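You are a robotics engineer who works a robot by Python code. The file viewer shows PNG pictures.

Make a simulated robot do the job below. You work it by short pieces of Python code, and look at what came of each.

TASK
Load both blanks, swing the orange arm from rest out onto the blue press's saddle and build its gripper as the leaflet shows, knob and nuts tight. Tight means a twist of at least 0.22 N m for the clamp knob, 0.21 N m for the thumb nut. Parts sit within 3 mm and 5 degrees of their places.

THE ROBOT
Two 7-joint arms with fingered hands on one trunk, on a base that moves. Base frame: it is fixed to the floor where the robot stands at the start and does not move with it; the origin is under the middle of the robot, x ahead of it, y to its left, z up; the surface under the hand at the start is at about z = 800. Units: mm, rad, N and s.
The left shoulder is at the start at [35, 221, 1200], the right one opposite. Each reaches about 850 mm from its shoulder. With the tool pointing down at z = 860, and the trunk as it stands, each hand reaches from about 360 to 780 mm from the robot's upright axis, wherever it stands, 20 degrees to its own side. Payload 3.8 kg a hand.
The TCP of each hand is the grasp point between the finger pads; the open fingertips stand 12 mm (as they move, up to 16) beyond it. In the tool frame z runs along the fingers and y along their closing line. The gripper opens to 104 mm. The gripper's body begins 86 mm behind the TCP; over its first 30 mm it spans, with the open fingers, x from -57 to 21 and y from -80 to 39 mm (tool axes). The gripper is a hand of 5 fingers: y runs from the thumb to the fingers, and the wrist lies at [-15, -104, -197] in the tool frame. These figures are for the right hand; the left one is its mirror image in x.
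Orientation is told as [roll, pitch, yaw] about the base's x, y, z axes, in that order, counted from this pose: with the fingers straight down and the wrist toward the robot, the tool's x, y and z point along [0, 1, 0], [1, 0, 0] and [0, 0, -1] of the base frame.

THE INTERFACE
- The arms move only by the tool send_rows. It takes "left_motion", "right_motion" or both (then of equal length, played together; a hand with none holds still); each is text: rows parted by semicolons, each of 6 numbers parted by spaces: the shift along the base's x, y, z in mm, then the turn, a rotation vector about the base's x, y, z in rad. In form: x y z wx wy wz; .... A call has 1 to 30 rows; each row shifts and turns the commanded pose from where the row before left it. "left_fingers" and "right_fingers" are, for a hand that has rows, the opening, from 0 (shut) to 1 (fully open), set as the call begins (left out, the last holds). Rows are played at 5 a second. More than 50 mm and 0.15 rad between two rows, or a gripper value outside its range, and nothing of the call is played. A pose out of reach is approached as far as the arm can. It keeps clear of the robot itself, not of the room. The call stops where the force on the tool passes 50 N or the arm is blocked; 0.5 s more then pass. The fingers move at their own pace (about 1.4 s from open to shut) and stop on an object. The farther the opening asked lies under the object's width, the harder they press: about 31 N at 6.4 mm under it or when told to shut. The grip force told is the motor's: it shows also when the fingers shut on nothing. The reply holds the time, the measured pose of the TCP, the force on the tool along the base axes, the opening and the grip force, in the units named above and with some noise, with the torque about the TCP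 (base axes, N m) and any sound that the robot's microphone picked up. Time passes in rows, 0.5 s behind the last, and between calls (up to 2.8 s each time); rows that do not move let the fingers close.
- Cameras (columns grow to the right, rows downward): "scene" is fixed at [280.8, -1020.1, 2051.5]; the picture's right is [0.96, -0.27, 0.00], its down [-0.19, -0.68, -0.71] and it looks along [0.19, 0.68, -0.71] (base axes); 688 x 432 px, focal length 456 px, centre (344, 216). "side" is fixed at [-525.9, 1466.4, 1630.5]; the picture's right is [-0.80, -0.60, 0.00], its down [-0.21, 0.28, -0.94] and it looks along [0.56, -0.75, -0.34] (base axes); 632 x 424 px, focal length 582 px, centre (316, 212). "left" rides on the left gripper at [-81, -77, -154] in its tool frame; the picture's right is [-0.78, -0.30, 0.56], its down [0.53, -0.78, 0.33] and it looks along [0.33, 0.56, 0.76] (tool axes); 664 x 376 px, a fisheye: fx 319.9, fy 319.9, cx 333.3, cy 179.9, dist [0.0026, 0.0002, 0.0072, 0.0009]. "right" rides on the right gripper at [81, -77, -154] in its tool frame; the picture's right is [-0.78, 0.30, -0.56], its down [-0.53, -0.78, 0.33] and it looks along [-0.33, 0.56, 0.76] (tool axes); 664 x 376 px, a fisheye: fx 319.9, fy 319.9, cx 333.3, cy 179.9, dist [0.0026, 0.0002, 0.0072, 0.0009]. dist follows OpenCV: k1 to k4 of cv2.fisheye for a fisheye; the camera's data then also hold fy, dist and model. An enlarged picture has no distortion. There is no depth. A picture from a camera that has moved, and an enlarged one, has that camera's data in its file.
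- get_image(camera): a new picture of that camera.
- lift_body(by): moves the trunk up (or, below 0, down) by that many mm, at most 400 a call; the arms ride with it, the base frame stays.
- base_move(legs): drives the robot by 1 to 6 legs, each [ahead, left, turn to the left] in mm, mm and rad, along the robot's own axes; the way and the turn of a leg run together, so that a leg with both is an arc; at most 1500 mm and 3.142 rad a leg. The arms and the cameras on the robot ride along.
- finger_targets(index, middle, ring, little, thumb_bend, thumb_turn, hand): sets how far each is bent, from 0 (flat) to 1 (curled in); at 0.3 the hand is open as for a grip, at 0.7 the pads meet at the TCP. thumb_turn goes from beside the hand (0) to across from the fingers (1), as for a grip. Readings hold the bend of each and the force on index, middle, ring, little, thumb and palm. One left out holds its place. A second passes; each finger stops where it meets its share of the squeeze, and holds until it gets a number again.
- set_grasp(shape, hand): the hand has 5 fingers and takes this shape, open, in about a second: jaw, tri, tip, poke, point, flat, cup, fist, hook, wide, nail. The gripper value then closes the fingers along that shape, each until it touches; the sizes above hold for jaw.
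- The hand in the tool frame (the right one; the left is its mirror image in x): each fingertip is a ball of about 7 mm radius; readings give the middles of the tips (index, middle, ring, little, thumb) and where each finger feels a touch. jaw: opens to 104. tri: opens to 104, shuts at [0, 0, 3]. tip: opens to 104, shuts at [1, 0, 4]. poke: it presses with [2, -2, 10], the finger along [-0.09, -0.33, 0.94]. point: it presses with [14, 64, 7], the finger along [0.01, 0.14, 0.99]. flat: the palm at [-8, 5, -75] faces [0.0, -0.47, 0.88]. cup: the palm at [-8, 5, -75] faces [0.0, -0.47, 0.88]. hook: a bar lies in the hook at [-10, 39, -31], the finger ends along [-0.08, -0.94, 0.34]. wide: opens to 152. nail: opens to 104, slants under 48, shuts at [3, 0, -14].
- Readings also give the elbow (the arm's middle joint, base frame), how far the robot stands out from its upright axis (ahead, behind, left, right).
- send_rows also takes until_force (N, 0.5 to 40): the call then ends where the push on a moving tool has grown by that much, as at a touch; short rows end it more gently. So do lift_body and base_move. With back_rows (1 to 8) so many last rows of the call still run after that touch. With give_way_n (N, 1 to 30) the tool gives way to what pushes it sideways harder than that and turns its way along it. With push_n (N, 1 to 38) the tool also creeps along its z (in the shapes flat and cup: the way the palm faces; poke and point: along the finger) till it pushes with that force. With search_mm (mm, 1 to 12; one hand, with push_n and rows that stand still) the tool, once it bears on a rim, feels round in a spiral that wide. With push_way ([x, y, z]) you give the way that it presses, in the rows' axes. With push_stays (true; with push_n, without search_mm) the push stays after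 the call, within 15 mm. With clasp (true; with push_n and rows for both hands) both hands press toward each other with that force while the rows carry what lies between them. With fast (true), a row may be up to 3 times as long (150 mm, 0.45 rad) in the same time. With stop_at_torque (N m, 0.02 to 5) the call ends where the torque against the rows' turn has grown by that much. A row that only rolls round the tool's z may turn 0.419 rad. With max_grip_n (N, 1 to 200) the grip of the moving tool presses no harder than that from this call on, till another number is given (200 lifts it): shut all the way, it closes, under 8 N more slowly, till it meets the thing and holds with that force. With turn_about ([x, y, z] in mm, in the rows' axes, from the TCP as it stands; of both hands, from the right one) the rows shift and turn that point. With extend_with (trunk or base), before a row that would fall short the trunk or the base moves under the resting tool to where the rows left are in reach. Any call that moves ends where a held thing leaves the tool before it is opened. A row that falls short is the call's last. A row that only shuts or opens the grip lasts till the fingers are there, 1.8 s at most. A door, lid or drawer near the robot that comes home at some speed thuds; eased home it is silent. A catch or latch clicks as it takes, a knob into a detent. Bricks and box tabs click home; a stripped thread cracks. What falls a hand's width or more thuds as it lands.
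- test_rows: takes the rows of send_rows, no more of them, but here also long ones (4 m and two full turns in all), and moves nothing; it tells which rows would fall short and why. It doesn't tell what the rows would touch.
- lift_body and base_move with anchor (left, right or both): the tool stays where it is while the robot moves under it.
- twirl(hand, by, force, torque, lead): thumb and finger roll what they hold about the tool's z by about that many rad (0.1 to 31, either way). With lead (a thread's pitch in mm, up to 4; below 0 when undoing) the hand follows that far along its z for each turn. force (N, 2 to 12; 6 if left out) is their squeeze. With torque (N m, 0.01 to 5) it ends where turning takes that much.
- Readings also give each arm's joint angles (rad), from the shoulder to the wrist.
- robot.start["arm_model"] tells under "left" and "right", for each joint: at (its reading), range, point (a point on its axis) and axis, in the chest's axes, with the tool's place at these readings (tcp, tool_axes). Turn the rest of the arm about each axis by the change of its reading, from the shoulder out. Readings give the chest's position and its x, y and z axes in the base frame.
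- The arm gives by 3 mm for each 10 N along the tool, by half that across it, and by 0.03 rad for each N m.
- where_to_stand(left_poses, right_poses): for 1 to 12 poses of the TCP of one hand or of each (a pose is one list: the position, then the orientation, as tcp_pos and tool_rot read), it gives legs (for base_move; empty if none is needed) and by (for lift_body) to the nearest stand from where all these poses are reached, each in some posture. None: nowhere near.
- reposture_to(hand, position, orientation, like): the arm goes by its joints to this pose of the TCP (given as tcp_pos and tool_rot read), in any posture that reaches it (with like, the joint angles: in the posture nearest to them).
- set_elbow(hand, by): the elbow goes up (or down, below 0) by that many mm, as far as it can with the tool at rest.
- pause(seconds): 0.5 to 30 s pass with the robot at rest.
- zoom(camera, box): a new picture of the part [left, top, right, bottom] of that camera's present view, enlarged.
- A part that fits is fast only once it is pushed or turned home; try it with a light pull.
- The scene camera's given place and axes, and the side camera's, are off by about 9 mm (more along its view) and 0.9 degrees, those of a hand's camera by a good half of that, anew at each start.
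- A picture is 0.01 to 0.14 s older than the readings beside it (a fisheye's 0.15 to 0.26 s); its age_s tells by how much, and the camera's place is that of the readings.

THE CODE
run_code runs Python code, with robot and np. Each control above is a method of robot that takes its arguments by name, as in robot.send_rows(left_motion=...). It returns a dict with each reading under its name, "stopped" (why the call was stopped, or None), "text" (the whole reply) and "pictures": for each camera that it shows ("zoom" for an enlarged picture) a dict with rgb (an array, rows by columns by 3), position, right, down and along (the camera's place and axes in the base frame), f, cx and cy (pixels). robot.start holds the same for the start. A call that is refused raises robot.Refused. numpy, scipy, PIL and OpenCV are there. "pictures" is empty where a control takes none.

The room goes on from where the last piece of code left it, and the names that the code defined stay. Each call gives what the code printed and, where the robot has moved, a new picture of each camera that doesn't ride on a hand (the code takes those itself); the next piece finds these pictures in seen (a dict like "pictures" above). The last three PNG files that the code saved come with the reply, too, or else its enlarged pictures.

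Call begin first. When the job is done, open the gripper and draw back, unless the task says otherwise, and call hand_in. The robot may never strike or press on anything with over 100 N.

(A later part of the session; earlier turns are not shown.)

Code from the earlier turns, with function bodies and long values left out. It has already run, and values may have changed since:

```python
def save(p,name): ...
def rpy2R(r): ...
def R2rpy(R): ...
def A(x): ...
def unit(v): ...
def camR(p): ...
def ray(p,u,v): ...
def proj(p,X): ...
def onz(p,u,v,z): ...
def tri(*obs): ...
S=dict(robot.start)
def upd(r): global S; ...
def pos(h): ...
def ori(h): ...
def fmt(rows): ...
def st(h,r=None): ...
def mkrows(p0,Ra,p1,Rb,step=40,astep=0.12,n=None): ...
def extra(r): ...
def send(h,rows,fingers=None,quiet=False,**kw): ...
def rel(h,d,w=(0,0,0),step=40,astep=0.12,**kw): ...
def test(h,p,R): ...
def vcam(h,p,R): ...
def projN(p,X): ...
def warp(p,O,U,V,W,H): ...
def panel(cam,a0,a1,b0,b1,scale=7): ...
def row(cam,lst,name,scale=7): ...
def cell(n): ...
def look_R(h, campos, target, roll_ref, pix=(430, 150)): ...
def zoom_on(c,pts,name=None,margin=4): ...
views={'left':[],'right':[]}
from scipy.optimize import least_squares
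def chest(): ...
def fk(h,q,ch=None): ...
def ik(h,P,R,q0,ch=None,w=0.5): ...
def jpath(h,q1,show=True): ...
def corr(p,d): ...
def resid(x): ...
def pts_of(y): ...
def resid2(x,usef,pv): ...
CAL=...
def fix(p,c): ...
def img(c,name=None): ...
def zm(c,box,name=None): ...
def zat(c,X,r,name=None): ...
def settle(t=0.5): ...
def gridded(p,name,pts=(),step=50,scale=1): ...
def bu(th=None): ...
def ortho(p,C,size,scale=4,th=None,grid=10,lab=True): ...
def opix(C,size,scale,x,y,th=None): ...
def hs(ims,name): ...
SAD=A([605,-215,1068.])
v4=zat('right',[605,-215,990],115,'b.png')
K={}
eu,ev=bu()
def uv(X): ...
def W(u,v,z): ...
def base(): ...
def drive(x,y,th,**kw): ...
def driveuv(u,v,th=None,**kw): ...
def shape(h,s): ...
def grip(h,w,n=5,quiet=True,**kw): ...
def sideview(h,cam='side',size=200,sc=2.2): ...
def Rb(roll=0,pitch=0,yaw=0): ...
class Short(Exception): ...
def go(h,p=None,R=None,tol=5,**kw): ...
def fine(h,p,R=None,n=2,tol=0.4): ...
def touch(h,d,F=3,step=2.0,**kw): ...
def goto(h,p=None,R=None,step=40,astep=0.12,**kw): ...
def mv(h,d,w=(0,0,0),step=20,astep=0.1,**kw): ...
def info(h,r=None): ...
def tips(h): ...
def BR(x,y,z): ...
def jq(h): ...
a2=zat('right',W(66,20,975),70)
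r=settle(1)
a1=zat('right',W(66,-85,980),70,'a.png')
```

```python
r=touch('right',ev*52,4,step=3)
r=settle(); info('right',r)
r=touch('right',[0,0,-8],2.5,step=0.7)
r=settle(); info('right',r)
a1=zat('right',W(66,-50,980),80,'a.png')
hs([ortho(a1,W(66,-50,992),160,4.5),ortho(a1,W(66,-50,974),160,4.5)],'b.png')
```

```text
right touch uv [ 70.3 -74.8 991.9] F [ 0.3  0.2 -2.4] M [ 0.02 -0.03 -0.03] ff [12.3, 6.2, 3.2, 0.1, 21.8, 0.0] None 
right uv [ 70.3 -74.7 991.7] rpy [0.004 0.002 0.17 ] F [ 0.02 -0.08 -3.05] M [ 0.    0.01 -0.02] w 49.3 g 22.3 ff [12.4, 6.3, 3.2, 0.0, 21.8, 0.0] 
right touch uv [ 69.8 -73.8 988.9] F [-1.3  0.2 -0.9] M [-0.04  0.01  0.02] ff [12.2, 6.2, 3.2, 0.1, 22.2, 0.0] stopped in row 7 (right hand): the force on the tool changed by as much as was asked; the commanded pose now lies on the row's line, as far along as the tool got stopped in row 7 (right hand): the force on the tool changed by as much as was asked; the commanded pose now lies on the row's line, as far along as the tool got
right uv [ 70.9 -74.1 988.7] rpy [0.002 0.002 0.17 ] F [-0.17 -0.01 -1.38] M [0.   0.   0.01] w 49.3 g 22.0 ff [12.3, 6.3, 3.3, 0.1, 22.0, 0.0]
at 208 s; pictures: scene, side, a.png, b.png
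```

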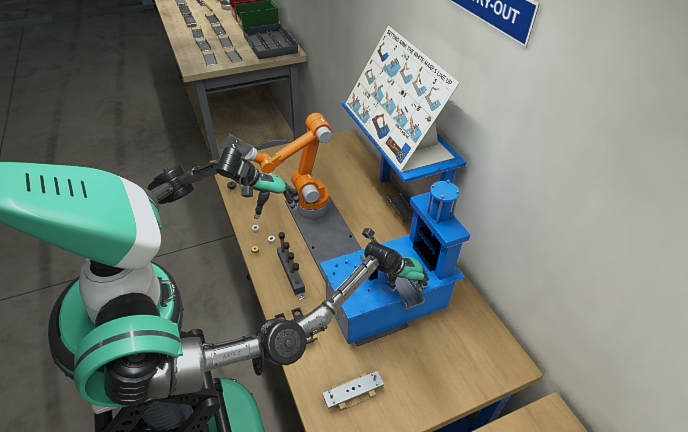

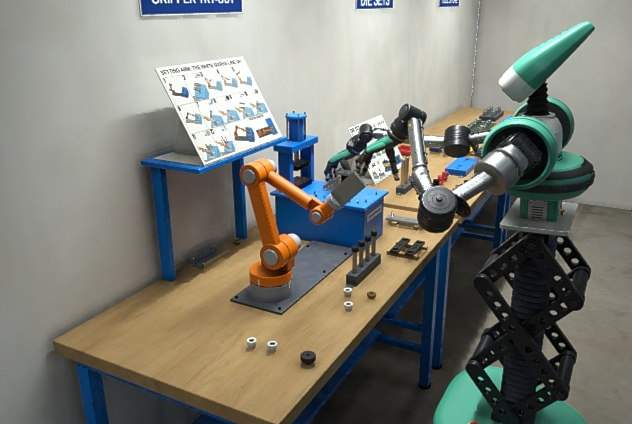

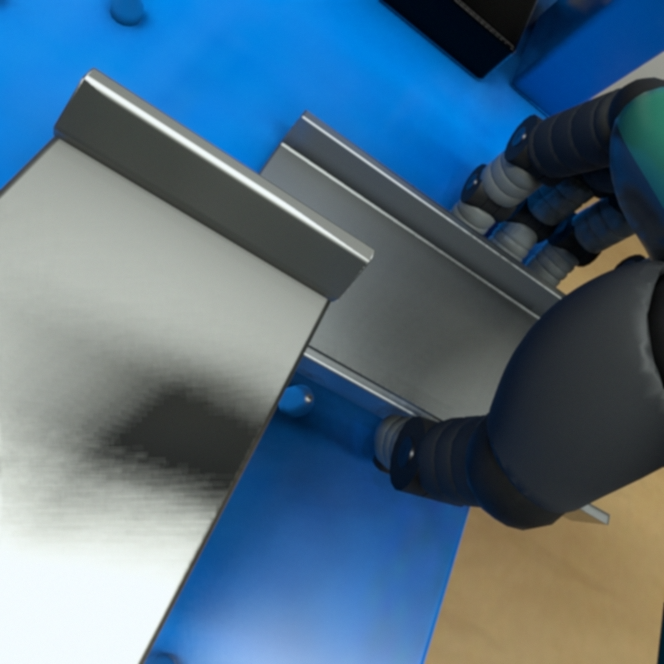

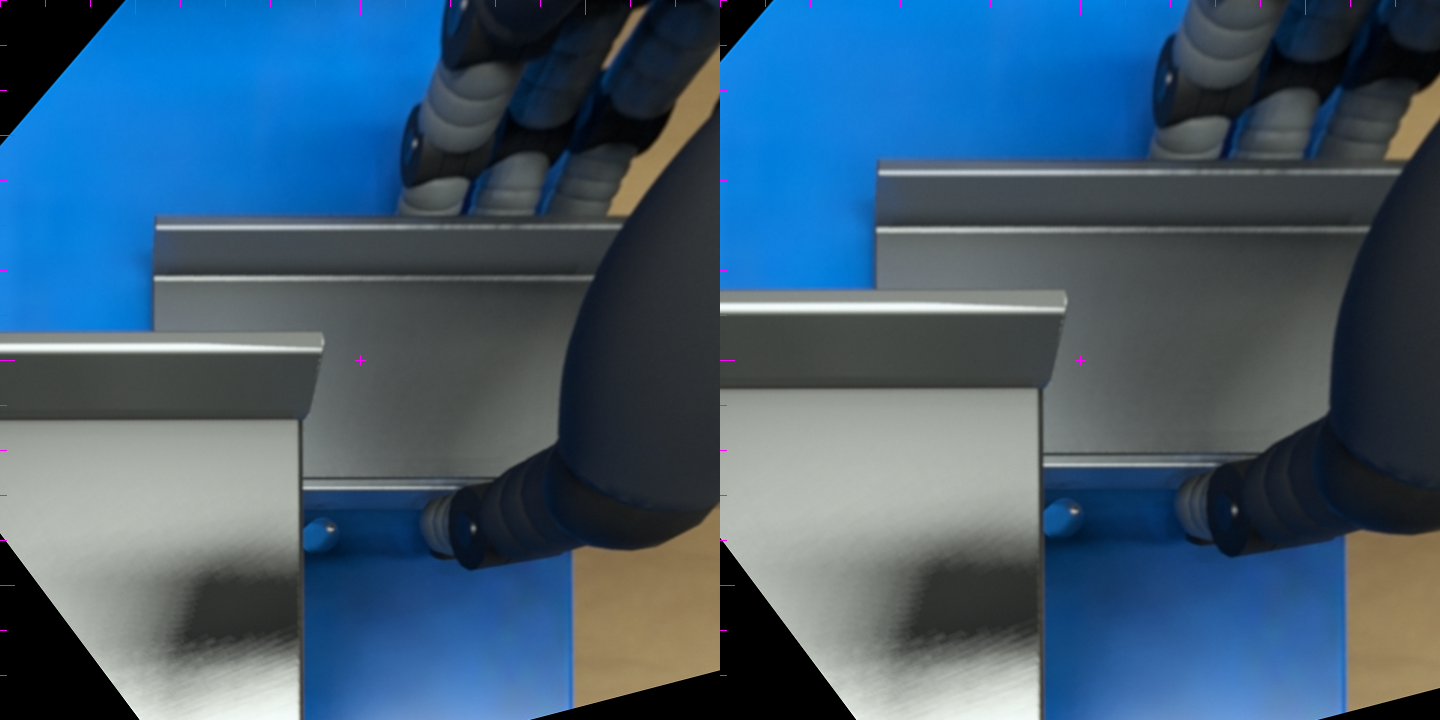

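```python
mv('right',[0,0,-1.0])
grip('right',78,6); info('right')
go('right',W(68,-85,1020),Rb(),step=10); go('right',W(67.5,-137,1020),Rb(),step=20)
shape('right','tip'); grip('right',80,5); settle()
a1=zat('right',W(66,-75,980),85,'a.png')
hs([ortho(a1,W(66,-75,992),170,4.5)],'b.png'); tips('right')
```

```text
right uv [ 70.9 -74.1 988.7] rpy [0.002 0.002 0.17 ] F [-0.62  0.53 -1.53] M [-0.01  0.03  0.03] w 49.3 g 22.2 ff [12.3, 6.3, 3.4, 0.0, 22.0, 0.1] 
right uv [ 69.8 -74.2 988.5] rpy [0.004 0.002 0.17 ] F [ 0.5 -0.8  0.3] M [-0.05  0.   -0.01] w 78.0 g 0.0 ff [0.0, 0.0, 0.0, 0.0, 0.0, 0.0] 
right uv [  68.1  -84.9 1020.4] err [0.1 0.1 0.4] rpy [-0.003  0.003  0.149] F [-1.1  0.7  0.3] w 78.0  
right uv [  68.5 -136.8 1019.8] err [ 0.9  0.3 -0.2] rpy [-0.002 -0.003  0.137] F [-0.1 -0.6  0.4] w 78.0  
  tips [[-0.5, 47.0, 4.2], [-9.2, -4.2, -46.7], [-24.9, -6.7, -55.1], [-35.8, -8.5, -62.1], [-0.6, -48.0, 2.5]] touch [[5.5, 27.4, 3.6], [-10.9, 27.5, 3.7], [-27.5, 27.5, -0.3], None, [0.1, -33.9, 3.4]]
at 217 s; pictures: scene, side, a.png, b.png
```

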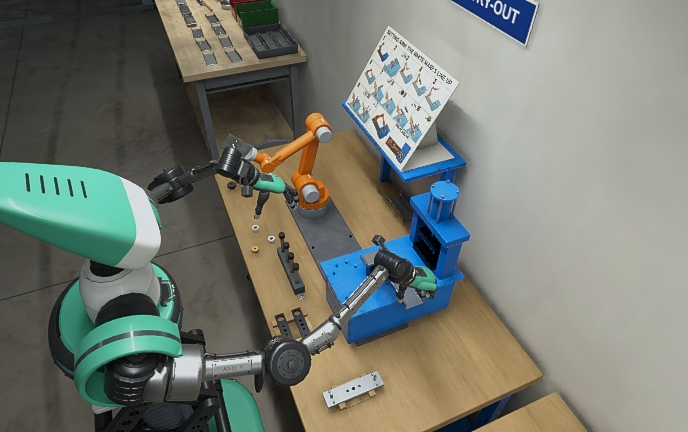

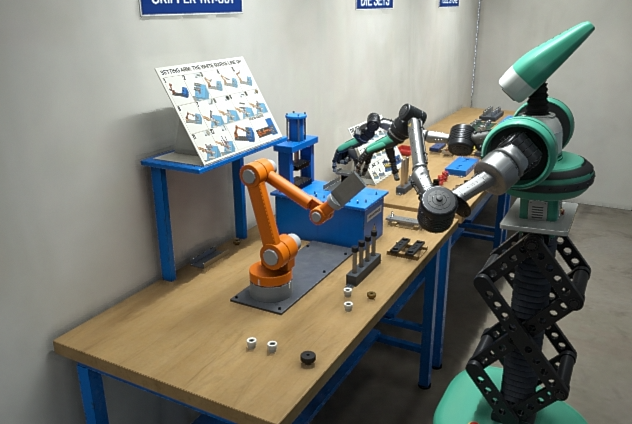

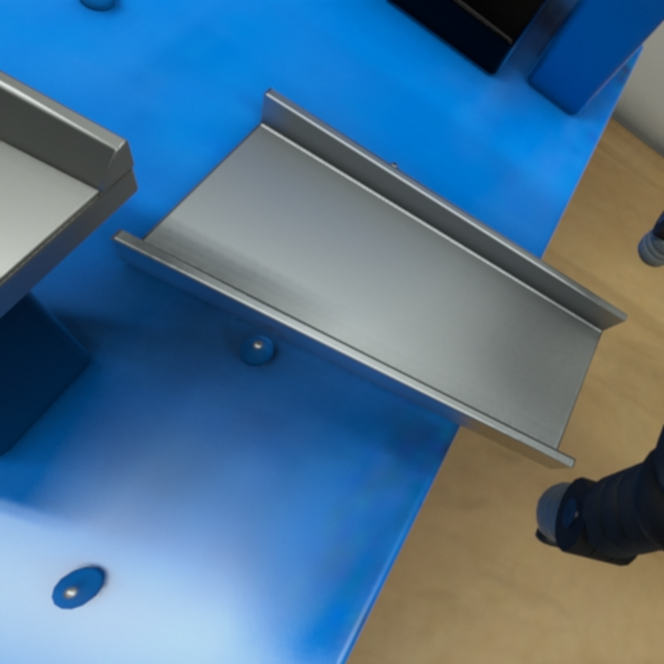

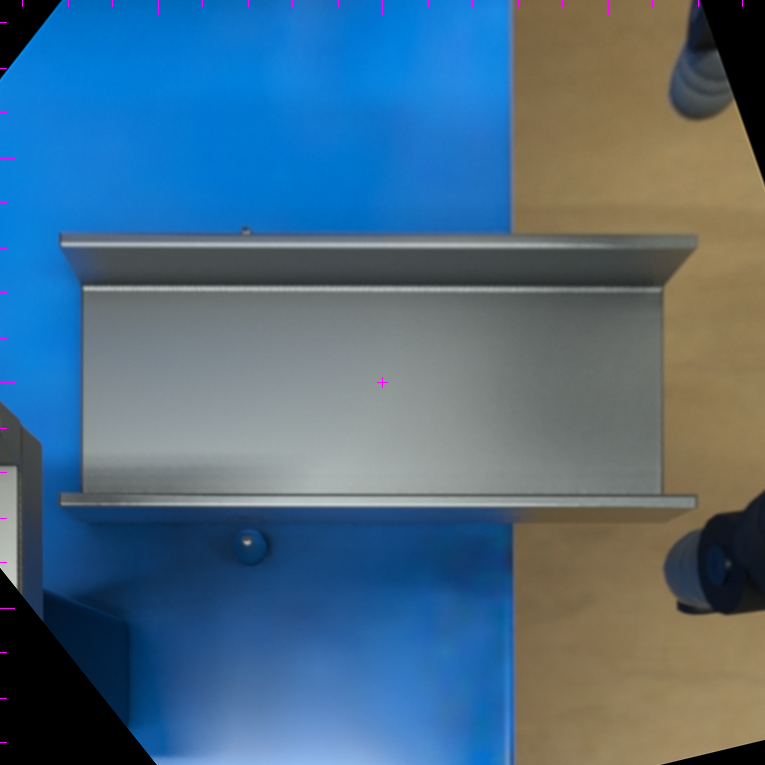

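```python
def upd(r):
    for k in ('left_touch','right_touch','left_mean force','right_mean force'): S.pop(k,None)
    for k,v in r.items():
        if k!='pictures': S[k]=v
    return r
go('right',W(68,-136,992),Rb(),step=8); fine('right',W(68,-136,991.5),Rb())
r=grip('right',0,8,max_grip_n=12); info('right',r); tips('right')
r=touch('right',ev*45,6,step=3); r=settle(); info('right',r)
a1=zat('right',W(66,-20,980),100,'a.png')
print(S['left_tcp_pos'],S['left_tool_rot']); img('left','l.png')
```

```text
right uv [  66.9 -136.   992.1] err [-1.1 -0.1  0.1] rpy [ 0.    -0.002  0.137] F [-0.3  0.7  0.7] w 81.4  
right fine uv [  68.2 -135.3  990.5] err [ 0.1  0.7 -1. ] [0.002 0.007 0.007]
right uv [  68.4 -135.4  990.4] rpy [0.003 0.007 0.147] F [ 0.06  0.17 -0.12] M [-0.04 -0.01  0.01] w 53.6 g 11.9 ff [11.8, 0.0, 0.0, 0.1, 11.6, 0.0] 
  tips [[0.2, 32.7, 3.6], [-9.4, -1.7, -59.1], [-25.2, -4.5, -66.2], [-37.2, -5.0, -71.3], [0.3, -36.4, 3.5]] touch [[0.6, 28.7, 4.3], None, None, None, [-0.3, -30.9, 2.8]]
right touch uv [ 68.5 -91.1 989.3] F [ 0.5 -0.5  0.2] M [-0.01  0.03 -0.02] ff [11.9, 0.0, 0.0, 0.0, 11.5, 0.1] None 
right uv [ 68.4 -91.  989.2] rpy [0.003 0.006 0.146] F [ 0.25 -1.1   0.15] M [0.01 0.04 0.  ] w 53.1 g 11.9 ff [12.0, 0.1, 0.1, 0.0, 11.4, 0.0] 
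[359.8, -30.2, 1130.9] [-0.002, -0.007, 0.14]
at 226 s; pictures: scene, side, a.png, l.png
```

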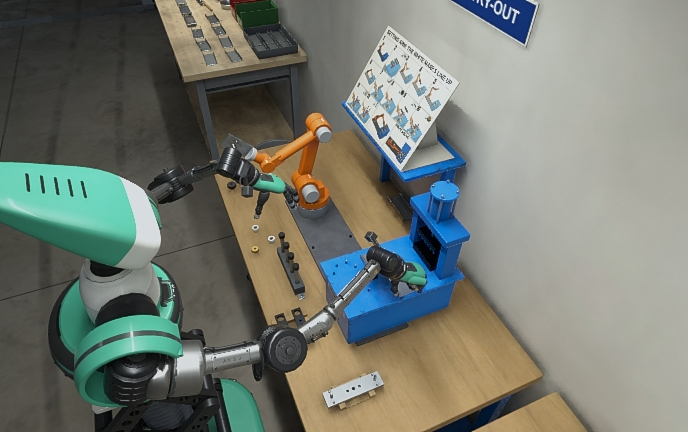

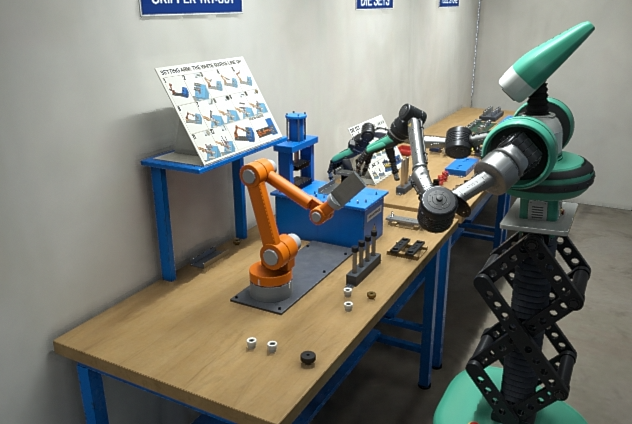

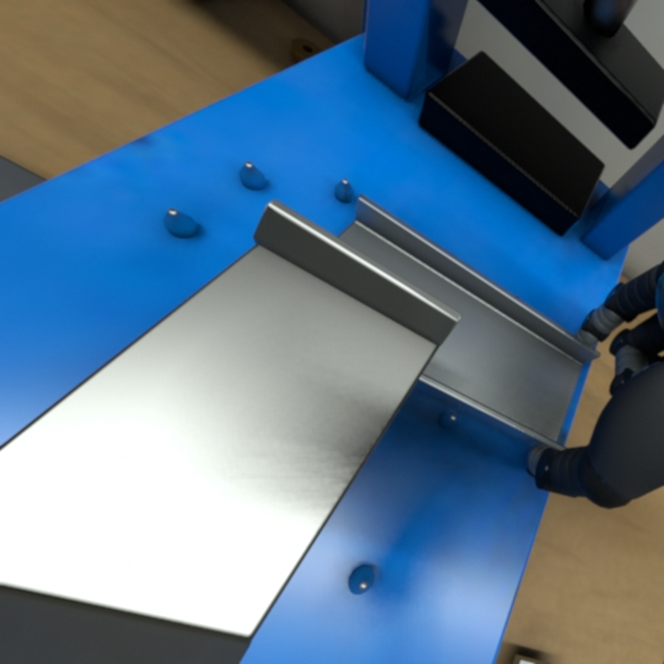

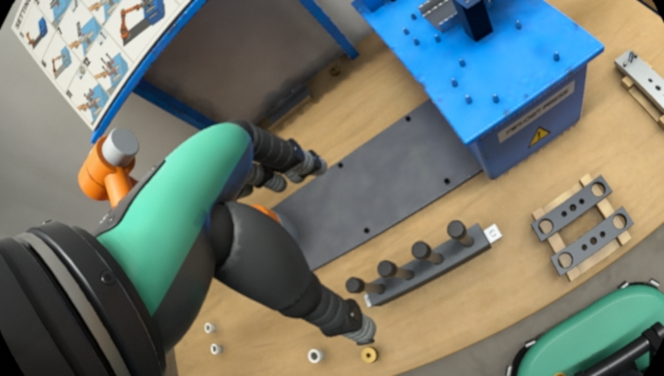

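```python
P,R=look_R('left',W(-90,170,1240),W(66,40,980),Rb(0,0,-0.5),(440,130)); print(uv(P),R2rpy(R))
go('left',P,R); settle(); jq('left')
b1=zat('left',W(66,30,980),70,'a.png')
hs([ortho(b1,W(66,30,976),140,5),ortho(b1,W(66,30,994),140,5)],'b.png')
```

```text
[  22.471  182.357 1087.018] [-0.077 -0.081 -0.405]
left uv [  26.2  183.1 1089.6] err [3.6 1.3 2.6] rpy [-0.079 -0.084 -0.406] F [ 0.2 -0.2 -1.3] w 102.1  
   left q [1.208, 0.449, -0.586, 1.089, 1.056, -1.312, -0.229] elbow uv [-362.  334. 1154.] chest [-659.   -0. 1244.]
at 229 s; pictures: scene, side, a.png, b.png
```

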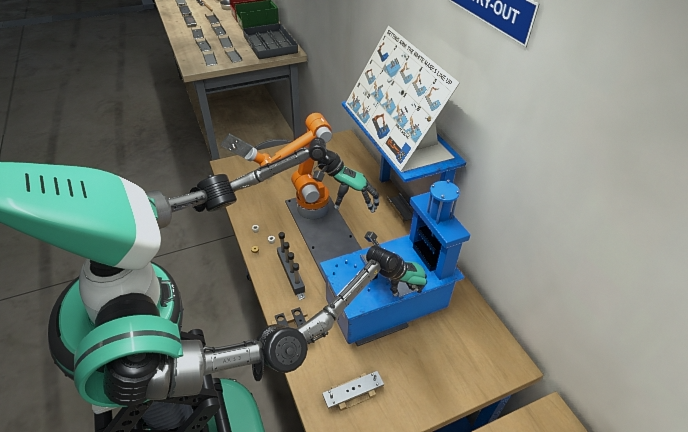

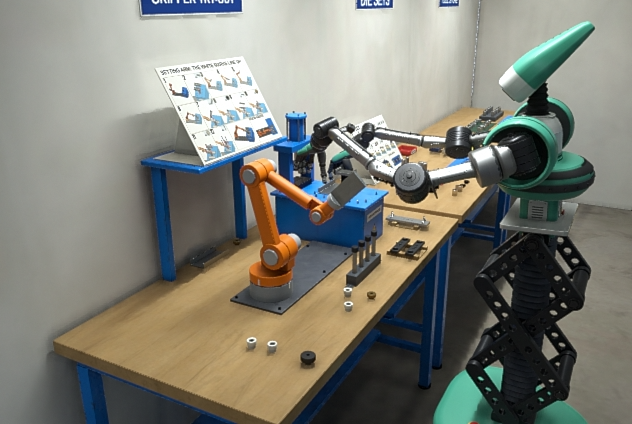

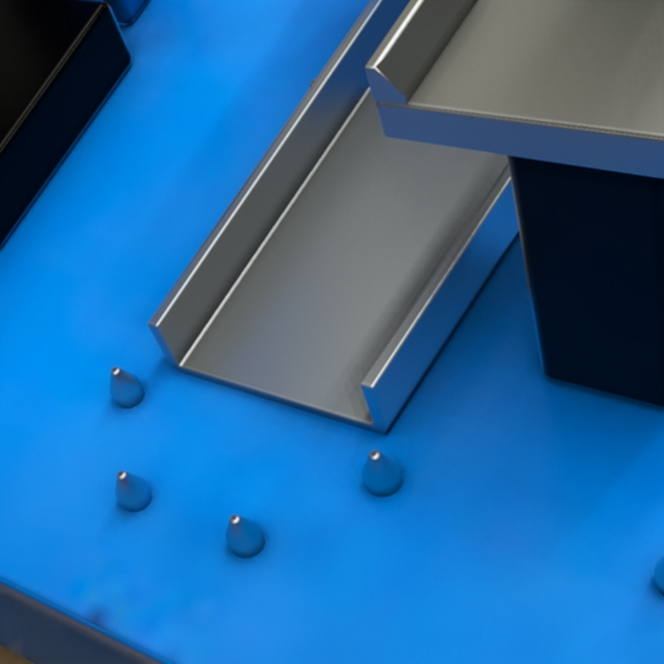

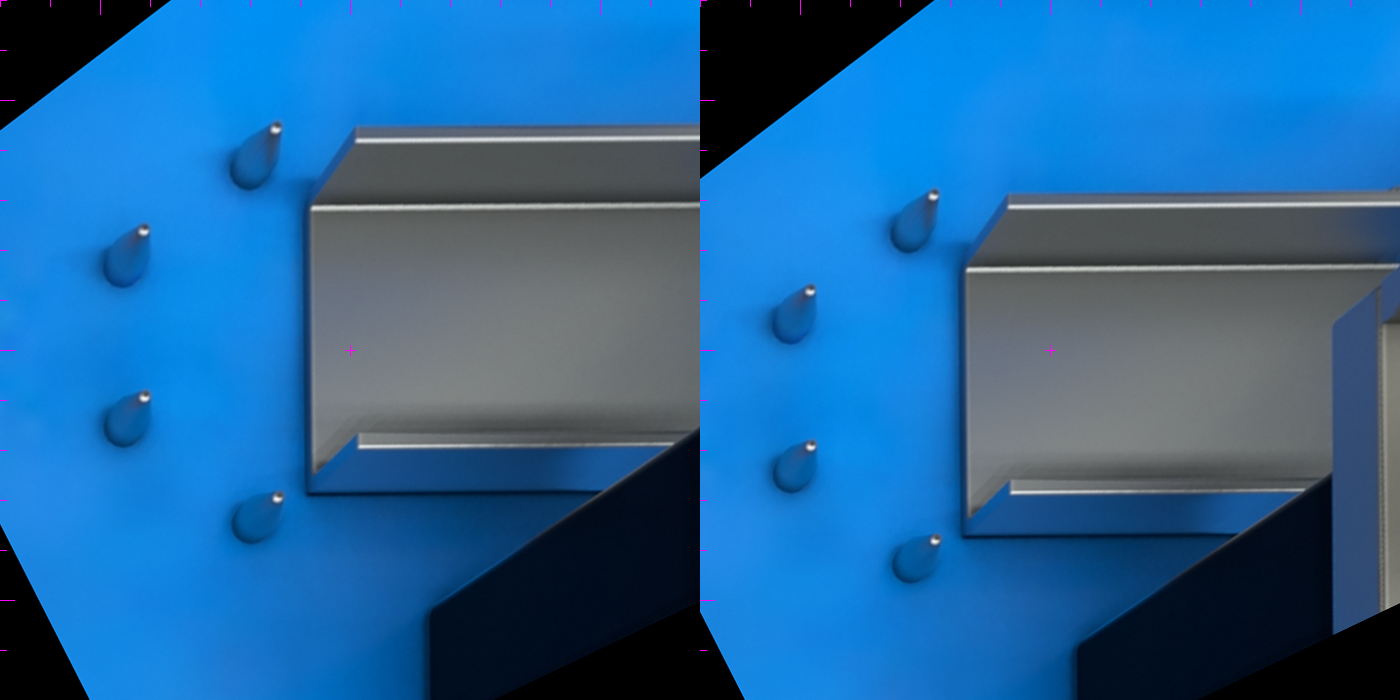

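```python
r=touch('right',ev*26,5,step=2); 
if not r['stopped']: r=touch('right',ev*9,3,step=0.8)
r=settle(); info('right',r)
b1=zat('left',W(66,20,980),80,'a.png')
hs([ortho(b1,W(66,30,976),140,5)],'b.png')
```

```text
right touch uv [ 67.  -62.3 989.9] F [0.3 0.2 0.6] M [-0.01 -0.05  0.01] ff [12.1, 0.0, 0.1, 0.0, 12.2, 0.1] None 
right touch uv [ 67.5 -59.6 989.1] F [-0.4 -1.9  0.5] M [-0.02 -0.03  0.03] ff [11.3, 0.0, 0.0, 0.0, 11.4, 0.0] stopped in row 11 (right hand): the force on the tool changed by as much as was asked; the commanded pose now lies on the row's line, as far along as the tool got stopped in row 11 (right hand): the force on the tool changed by as much as was asked; the commanded pose now lies on the row's line, as far along as the tool got
right uv [ 67.5 -59.6 989.1] rpy [0.001 0.006 0.147] F [ 0.54 -2.48  0.  ] M [ 0.01 -0.06  0.01] w 53.6 g 12.2 ff [11.4, 0.0, 0.1, 0.0, 11.4, 0.0]
at 236 s; pictures: scene, side, a.png, b.png
```

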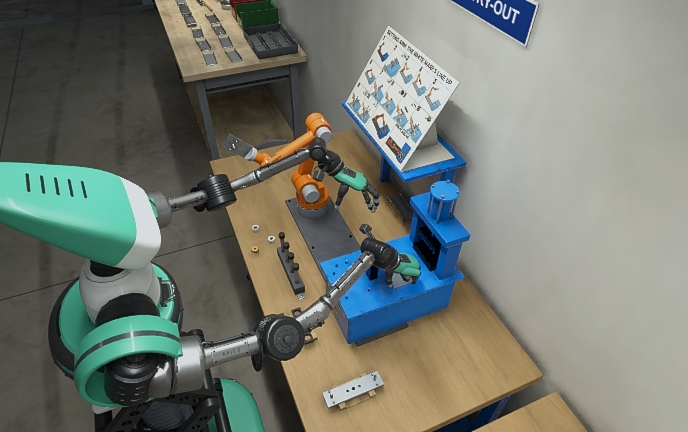

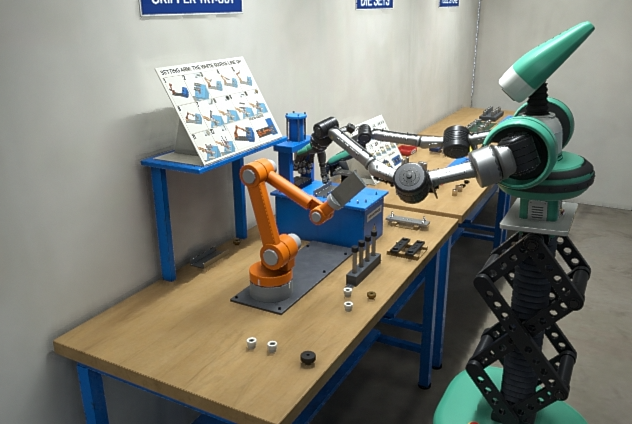

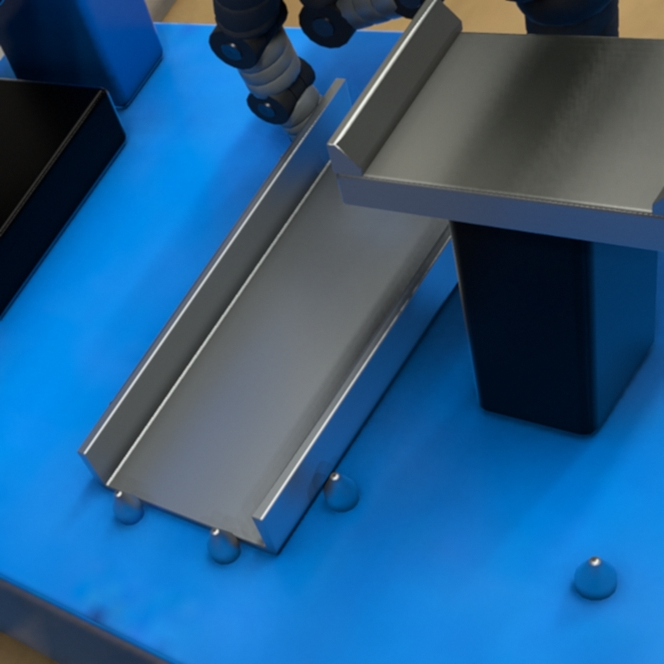

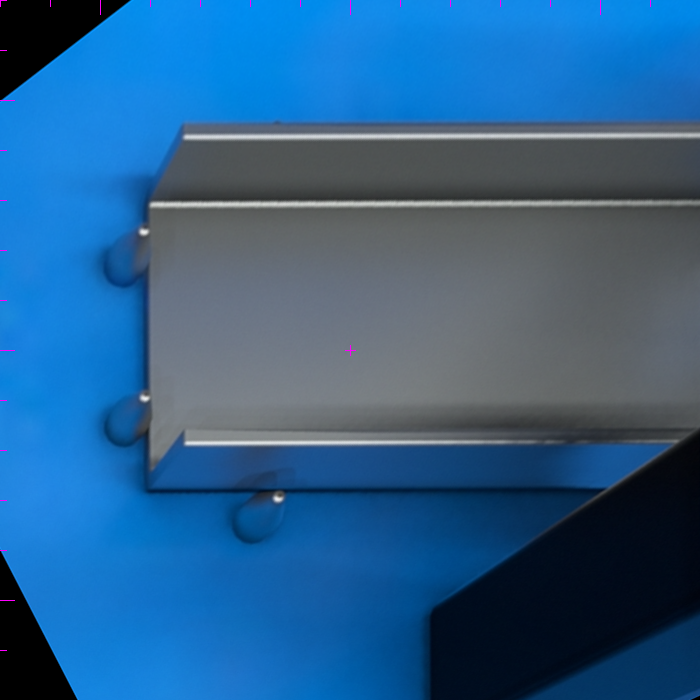

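```python
grip('right',80,6); info('right')
go('right',W(67,-75,1015),Rb(),step=8); go('right',W(60,-180,1080),Rb(),step=25); go('right',W(-150,-260,1120),Rb(),step=35)
settle(); b1=zat('left',W(66,10,980),90,'a.png')
go('left',W(-120,230,1090),Rb(0,-0.3,0)); settle(); s1=img('left','b.png'); s1z=zm('left',[60,0,480,260],'c.png')
```

```text
right uv [ 67.1 -57.6 989.2] rpy [0.001 0.006 0.146] F [ 0.1 -1.2  0.5] M [-0.04 -0.03  0.  ] w 80.2 g 0.1 ff [0.0, 0.0, 0.0, 0.1, 0.0, 0.1] 
right uv [  66.3  -76.3 1016.4] err [-0.5 -1.4  1.4] rpy [-0.001 -0.003  0.139] F [ 0.5 -0.7  0. ] w 80.2  
right uv [  62.  -179.2 1079.8] err [ 1.9  1.1 -0.2] rpy [-0.001 -0.003  0.139] F [-0.6  0.2  0.3] w 80.2  
right uv [-151.7 -260.2 1119.1] err [-1.6 -0.4 -0.9] rpy [0.002 0.006 0.139] F [ 0.3 -0.9  0.7] w 80.2  
left uv [-120.7  228.  1087.8] err [-0.4 -2.1 -2.2] rpy [-0.003 -0.303  0.146] F [ 0.2 -0.3 -0.1] w 102.1
at 247 s; pictures: scene, side, a.png, b.png, c.png
```

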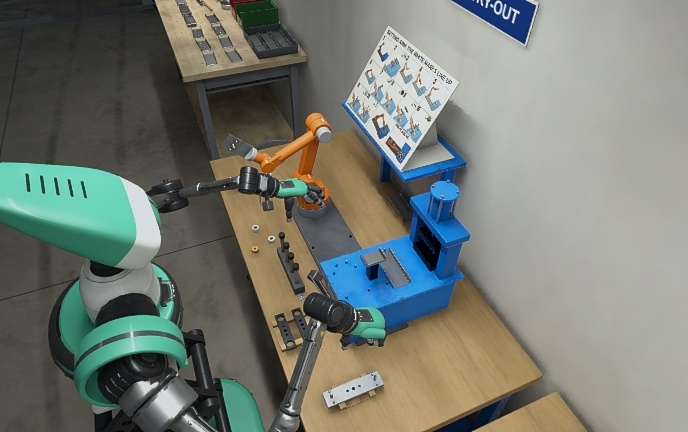

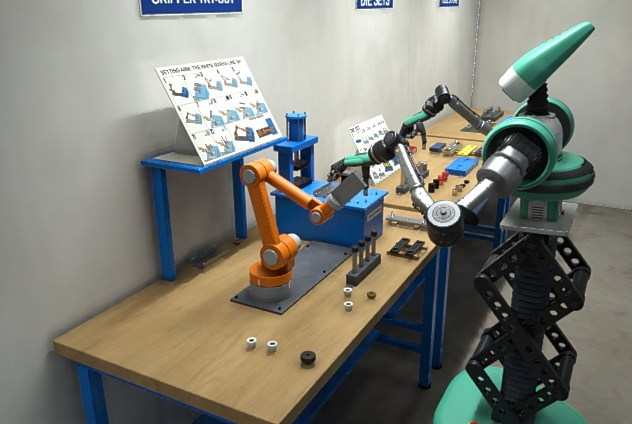

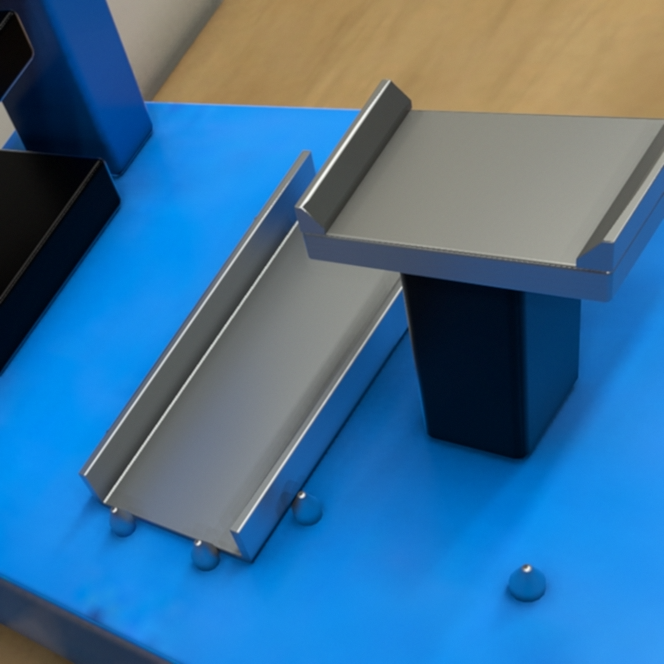

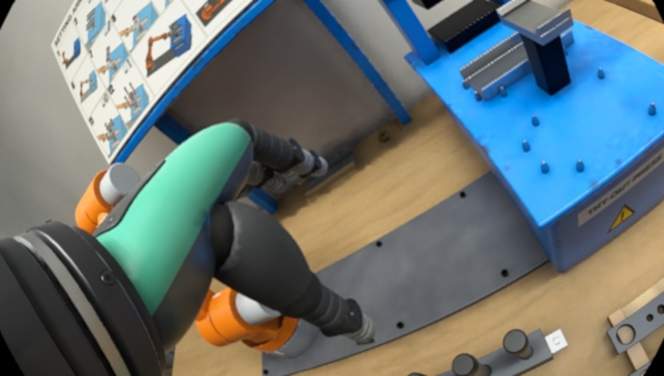

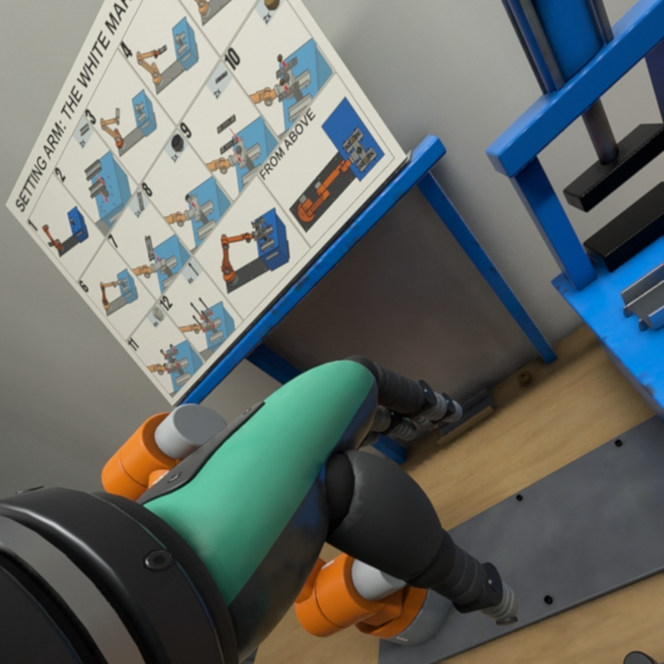

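```python
cs1=zm('scene',[215,130,475,430],'a.png'); cd1=zm('side',[130,130,440,380],'b.png'); cd2=zm('side',[380,180,632,424],'c.png')
```

```text
at 247 s; pictures: a.png, b.png, c.png
```

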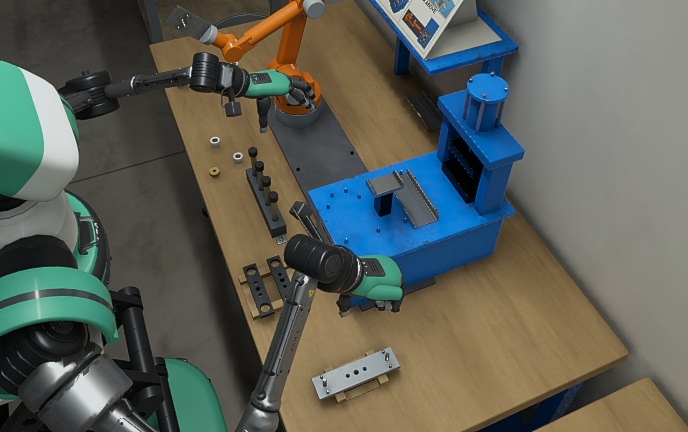

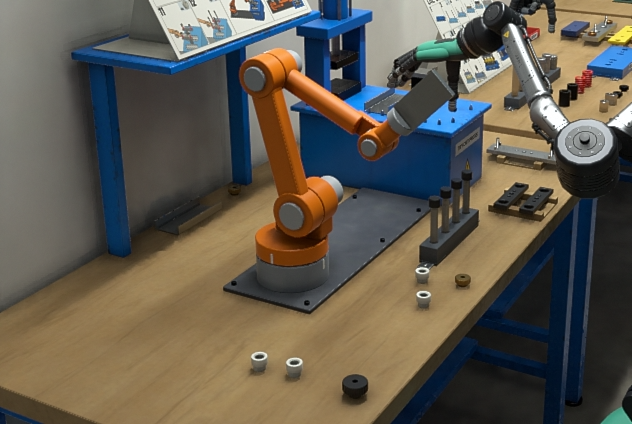

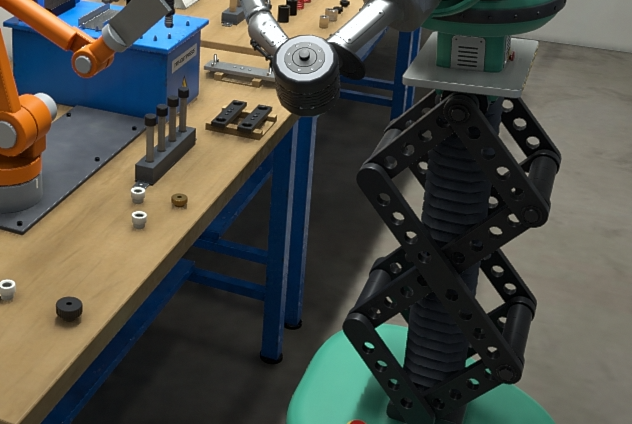

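```python
r7,r6,r5=[corr(views['right'][i],CAL['right']) for i in (7,6,5)]
LTL,e1=tri((r7,29,38),(r5,450,52)); LTR,e2=tri((r7,636,130),(r6,641,281)); LBL,e3=tri((r7,27,451),(r6,50,346),(r5,118,107)); LBR,e4=tri((r6,461,563),(r5,321,597))
print([uv(x).round() for x in(LTL,LTR,LBL,LBR)],e1,e2,e3,e4)
zs0=zm('scene',[335,20,475,175]); zd0=zm('side',[150,50,280,170])
def fitcam(c,data):
    def f(x):
        d=x*[1,1,1,1e-3,1e-3,1e-3]; o=[]
        for p,px,X in data: o+=list((proj(corr(p['raw'],d),X)-A(px))*900/p['f'])
        return np.r_[o,x/[9,9,9,16,16,16]*0.7]
    s=least_squares(f,np.zeros(6),loss='soft_l1'); print(c,s.x,s.fun[:-6].round(1)); CAL[c]=s.x*[1,1,1,1e-3,1e-3,1e-3]
fitcam('scene',[(cs1,(215,139),K['bush3']),(cs1,(238,155),K['bush4']),(cs1,(214,169),K['nut']),(cs1,(253,150),K['pin1']),(cs1,(296,168),K['screw2']),(cs1,(353,152),K['screw']),(cs1,(356,372),A([480.8,-474.2,816.4])),(zs0,(298,15),LTL),(zs0,(495,175),LTR),(zs0,(333,421),LBR)])
fitcam('side',[(cd1,(423,293),K['bush3']),(cd1,(422,270),K['bush4']),(cd1,(463,277),K['nut']),(cd1,(355,380),K['knob']),(cd1,(294,361),K['bush1']),(cd1,(260,355),K['bush2']),(cd1,(435,198),K['pin1']),(cd1,(234,187),K['nut2']),(zd0,(103,65),LTL),(zd0,(413,23),LTR),(zd0,(278,408),LBL)])
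def refix(p): 
    q=corr(dict(p['raw'],rgb=p['rgb']),CAL[p['cam']]); q['raw']=p['raw']; q['cam']=p['cam']; return q
cs1,cd1,cd2=map(refix,(cs1,cd1,cd2))
print('bench edge',[uv(onz(cs1,*px,800)).round() for px in((150,45),(240,305),(628,352))],[uv(onz(cd2,*px,800)).round() for px in((20,418),(270,140))])
print('shelf',[uv(onz(cd1,*px,1185)).round() for px in((70,47),(170,67))],[uv(onz(cs1,*px,1185)).round() for px in((428,68),(519,47))])
def onv(p,u,v,vv):
    o,d=ray(p,u,v); return o+d*((vv-(o-SAD)@ev)/(d@ev))
for vv in (90,130):
    print(vv,'linkage',[uv(onv(cd2,*px,vv)).round() for px in((357,178),(343,325),(403,80),(519,97),(458,116),(550,212))])
print(uv([*base()[:2],0]))
```

```text
[array([ 308.,  583., 1465.]), array([ 303.,  168., 1467.]), array([ 166.,  593., 1199.]), array([ 158.,  168., 1208.])] [0.9, 0.9] [0.6, 0.6] [2.8, 1.0, 1.8] [0.1, 0.1]
scene [ -7.512  -7.425  -3.444  13.27    9.729 -24.143] [-0.1 -0.6 -0.1 -0.8  0.4 -0.  -0.5 -1.4  2.5  0.7 -0.8  0.4  1.4  4.3  1.7  0.3 -1.6  0.  -1.3 -0.6]
side [ 0.263 -3.485  1.867  6.354 -7.655  8.96 ] [ 0.2  0.5  0.5 -0.9 -0.2 -1.5 -0.6 -0.4  0.9 -0.3 -0.2  0.7 -0.3  0.4 -0.7  1.5  0.7 -0.1  1.7 -1.3 -6.   3.8]
bench edge [array([-320.,  977.,  800.]), array([-324.,    4.,  800.]), array([ 378., -401.,  800.])] [array([-322.,  975.,  800.]), array([-325.,   59.,  800.])]
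shelf [array([ 446.,  545., 1185.]), array([ 192.,  569., 1185.])] [array([ 167.,  161., 1185.]), array([ 389.,  151., 1185.])]
90 linkage [array([-506.,   90.,  773.]), array([-504.,   90.,  450.]), array([-570.,   90.,  981.]), array([-761.,   90.,  984.]), array([-669.,   90.,  931.]), array([-835.,   90.,  785.])]
130 linkage [array([-514.,  130.,  793.]), array([-513.,  130.,  478.]), array([-578.,  130.,  996.]), array([-764.,  130.,  999.]), array([-674.,  130.,  947.]), array([-836.,  130.,  805.])]
[-644.264    1.719    0.   ]
at 247 s; pictures: 432_zoom.png, 433_zoom.png
```

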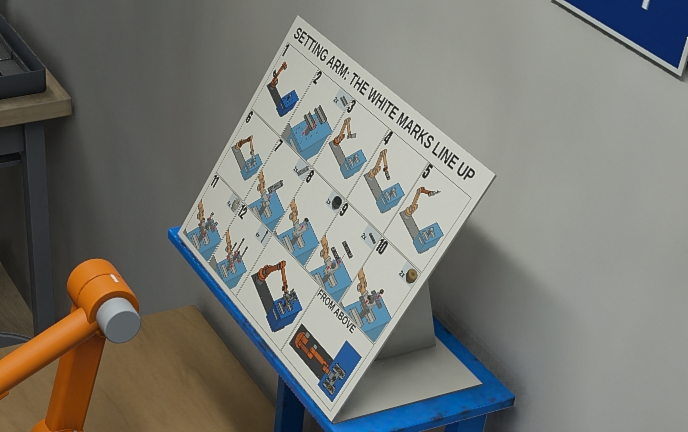

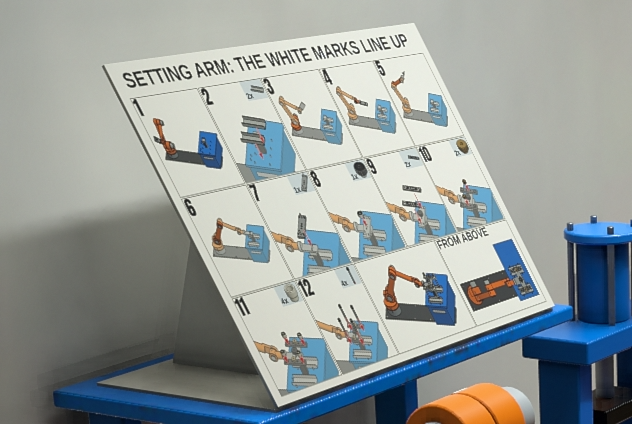

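```python
q1_=zm('scene',[440,0,550,70],'a.png'); q2_=zm('side',[130,0,260,80],'b.png')
hs([views['left'][0]['rgb'],views['left'][3]['rgb']],'c.png')
```

```text
at 247 s; pictures: a.png, b.png, c.png
```

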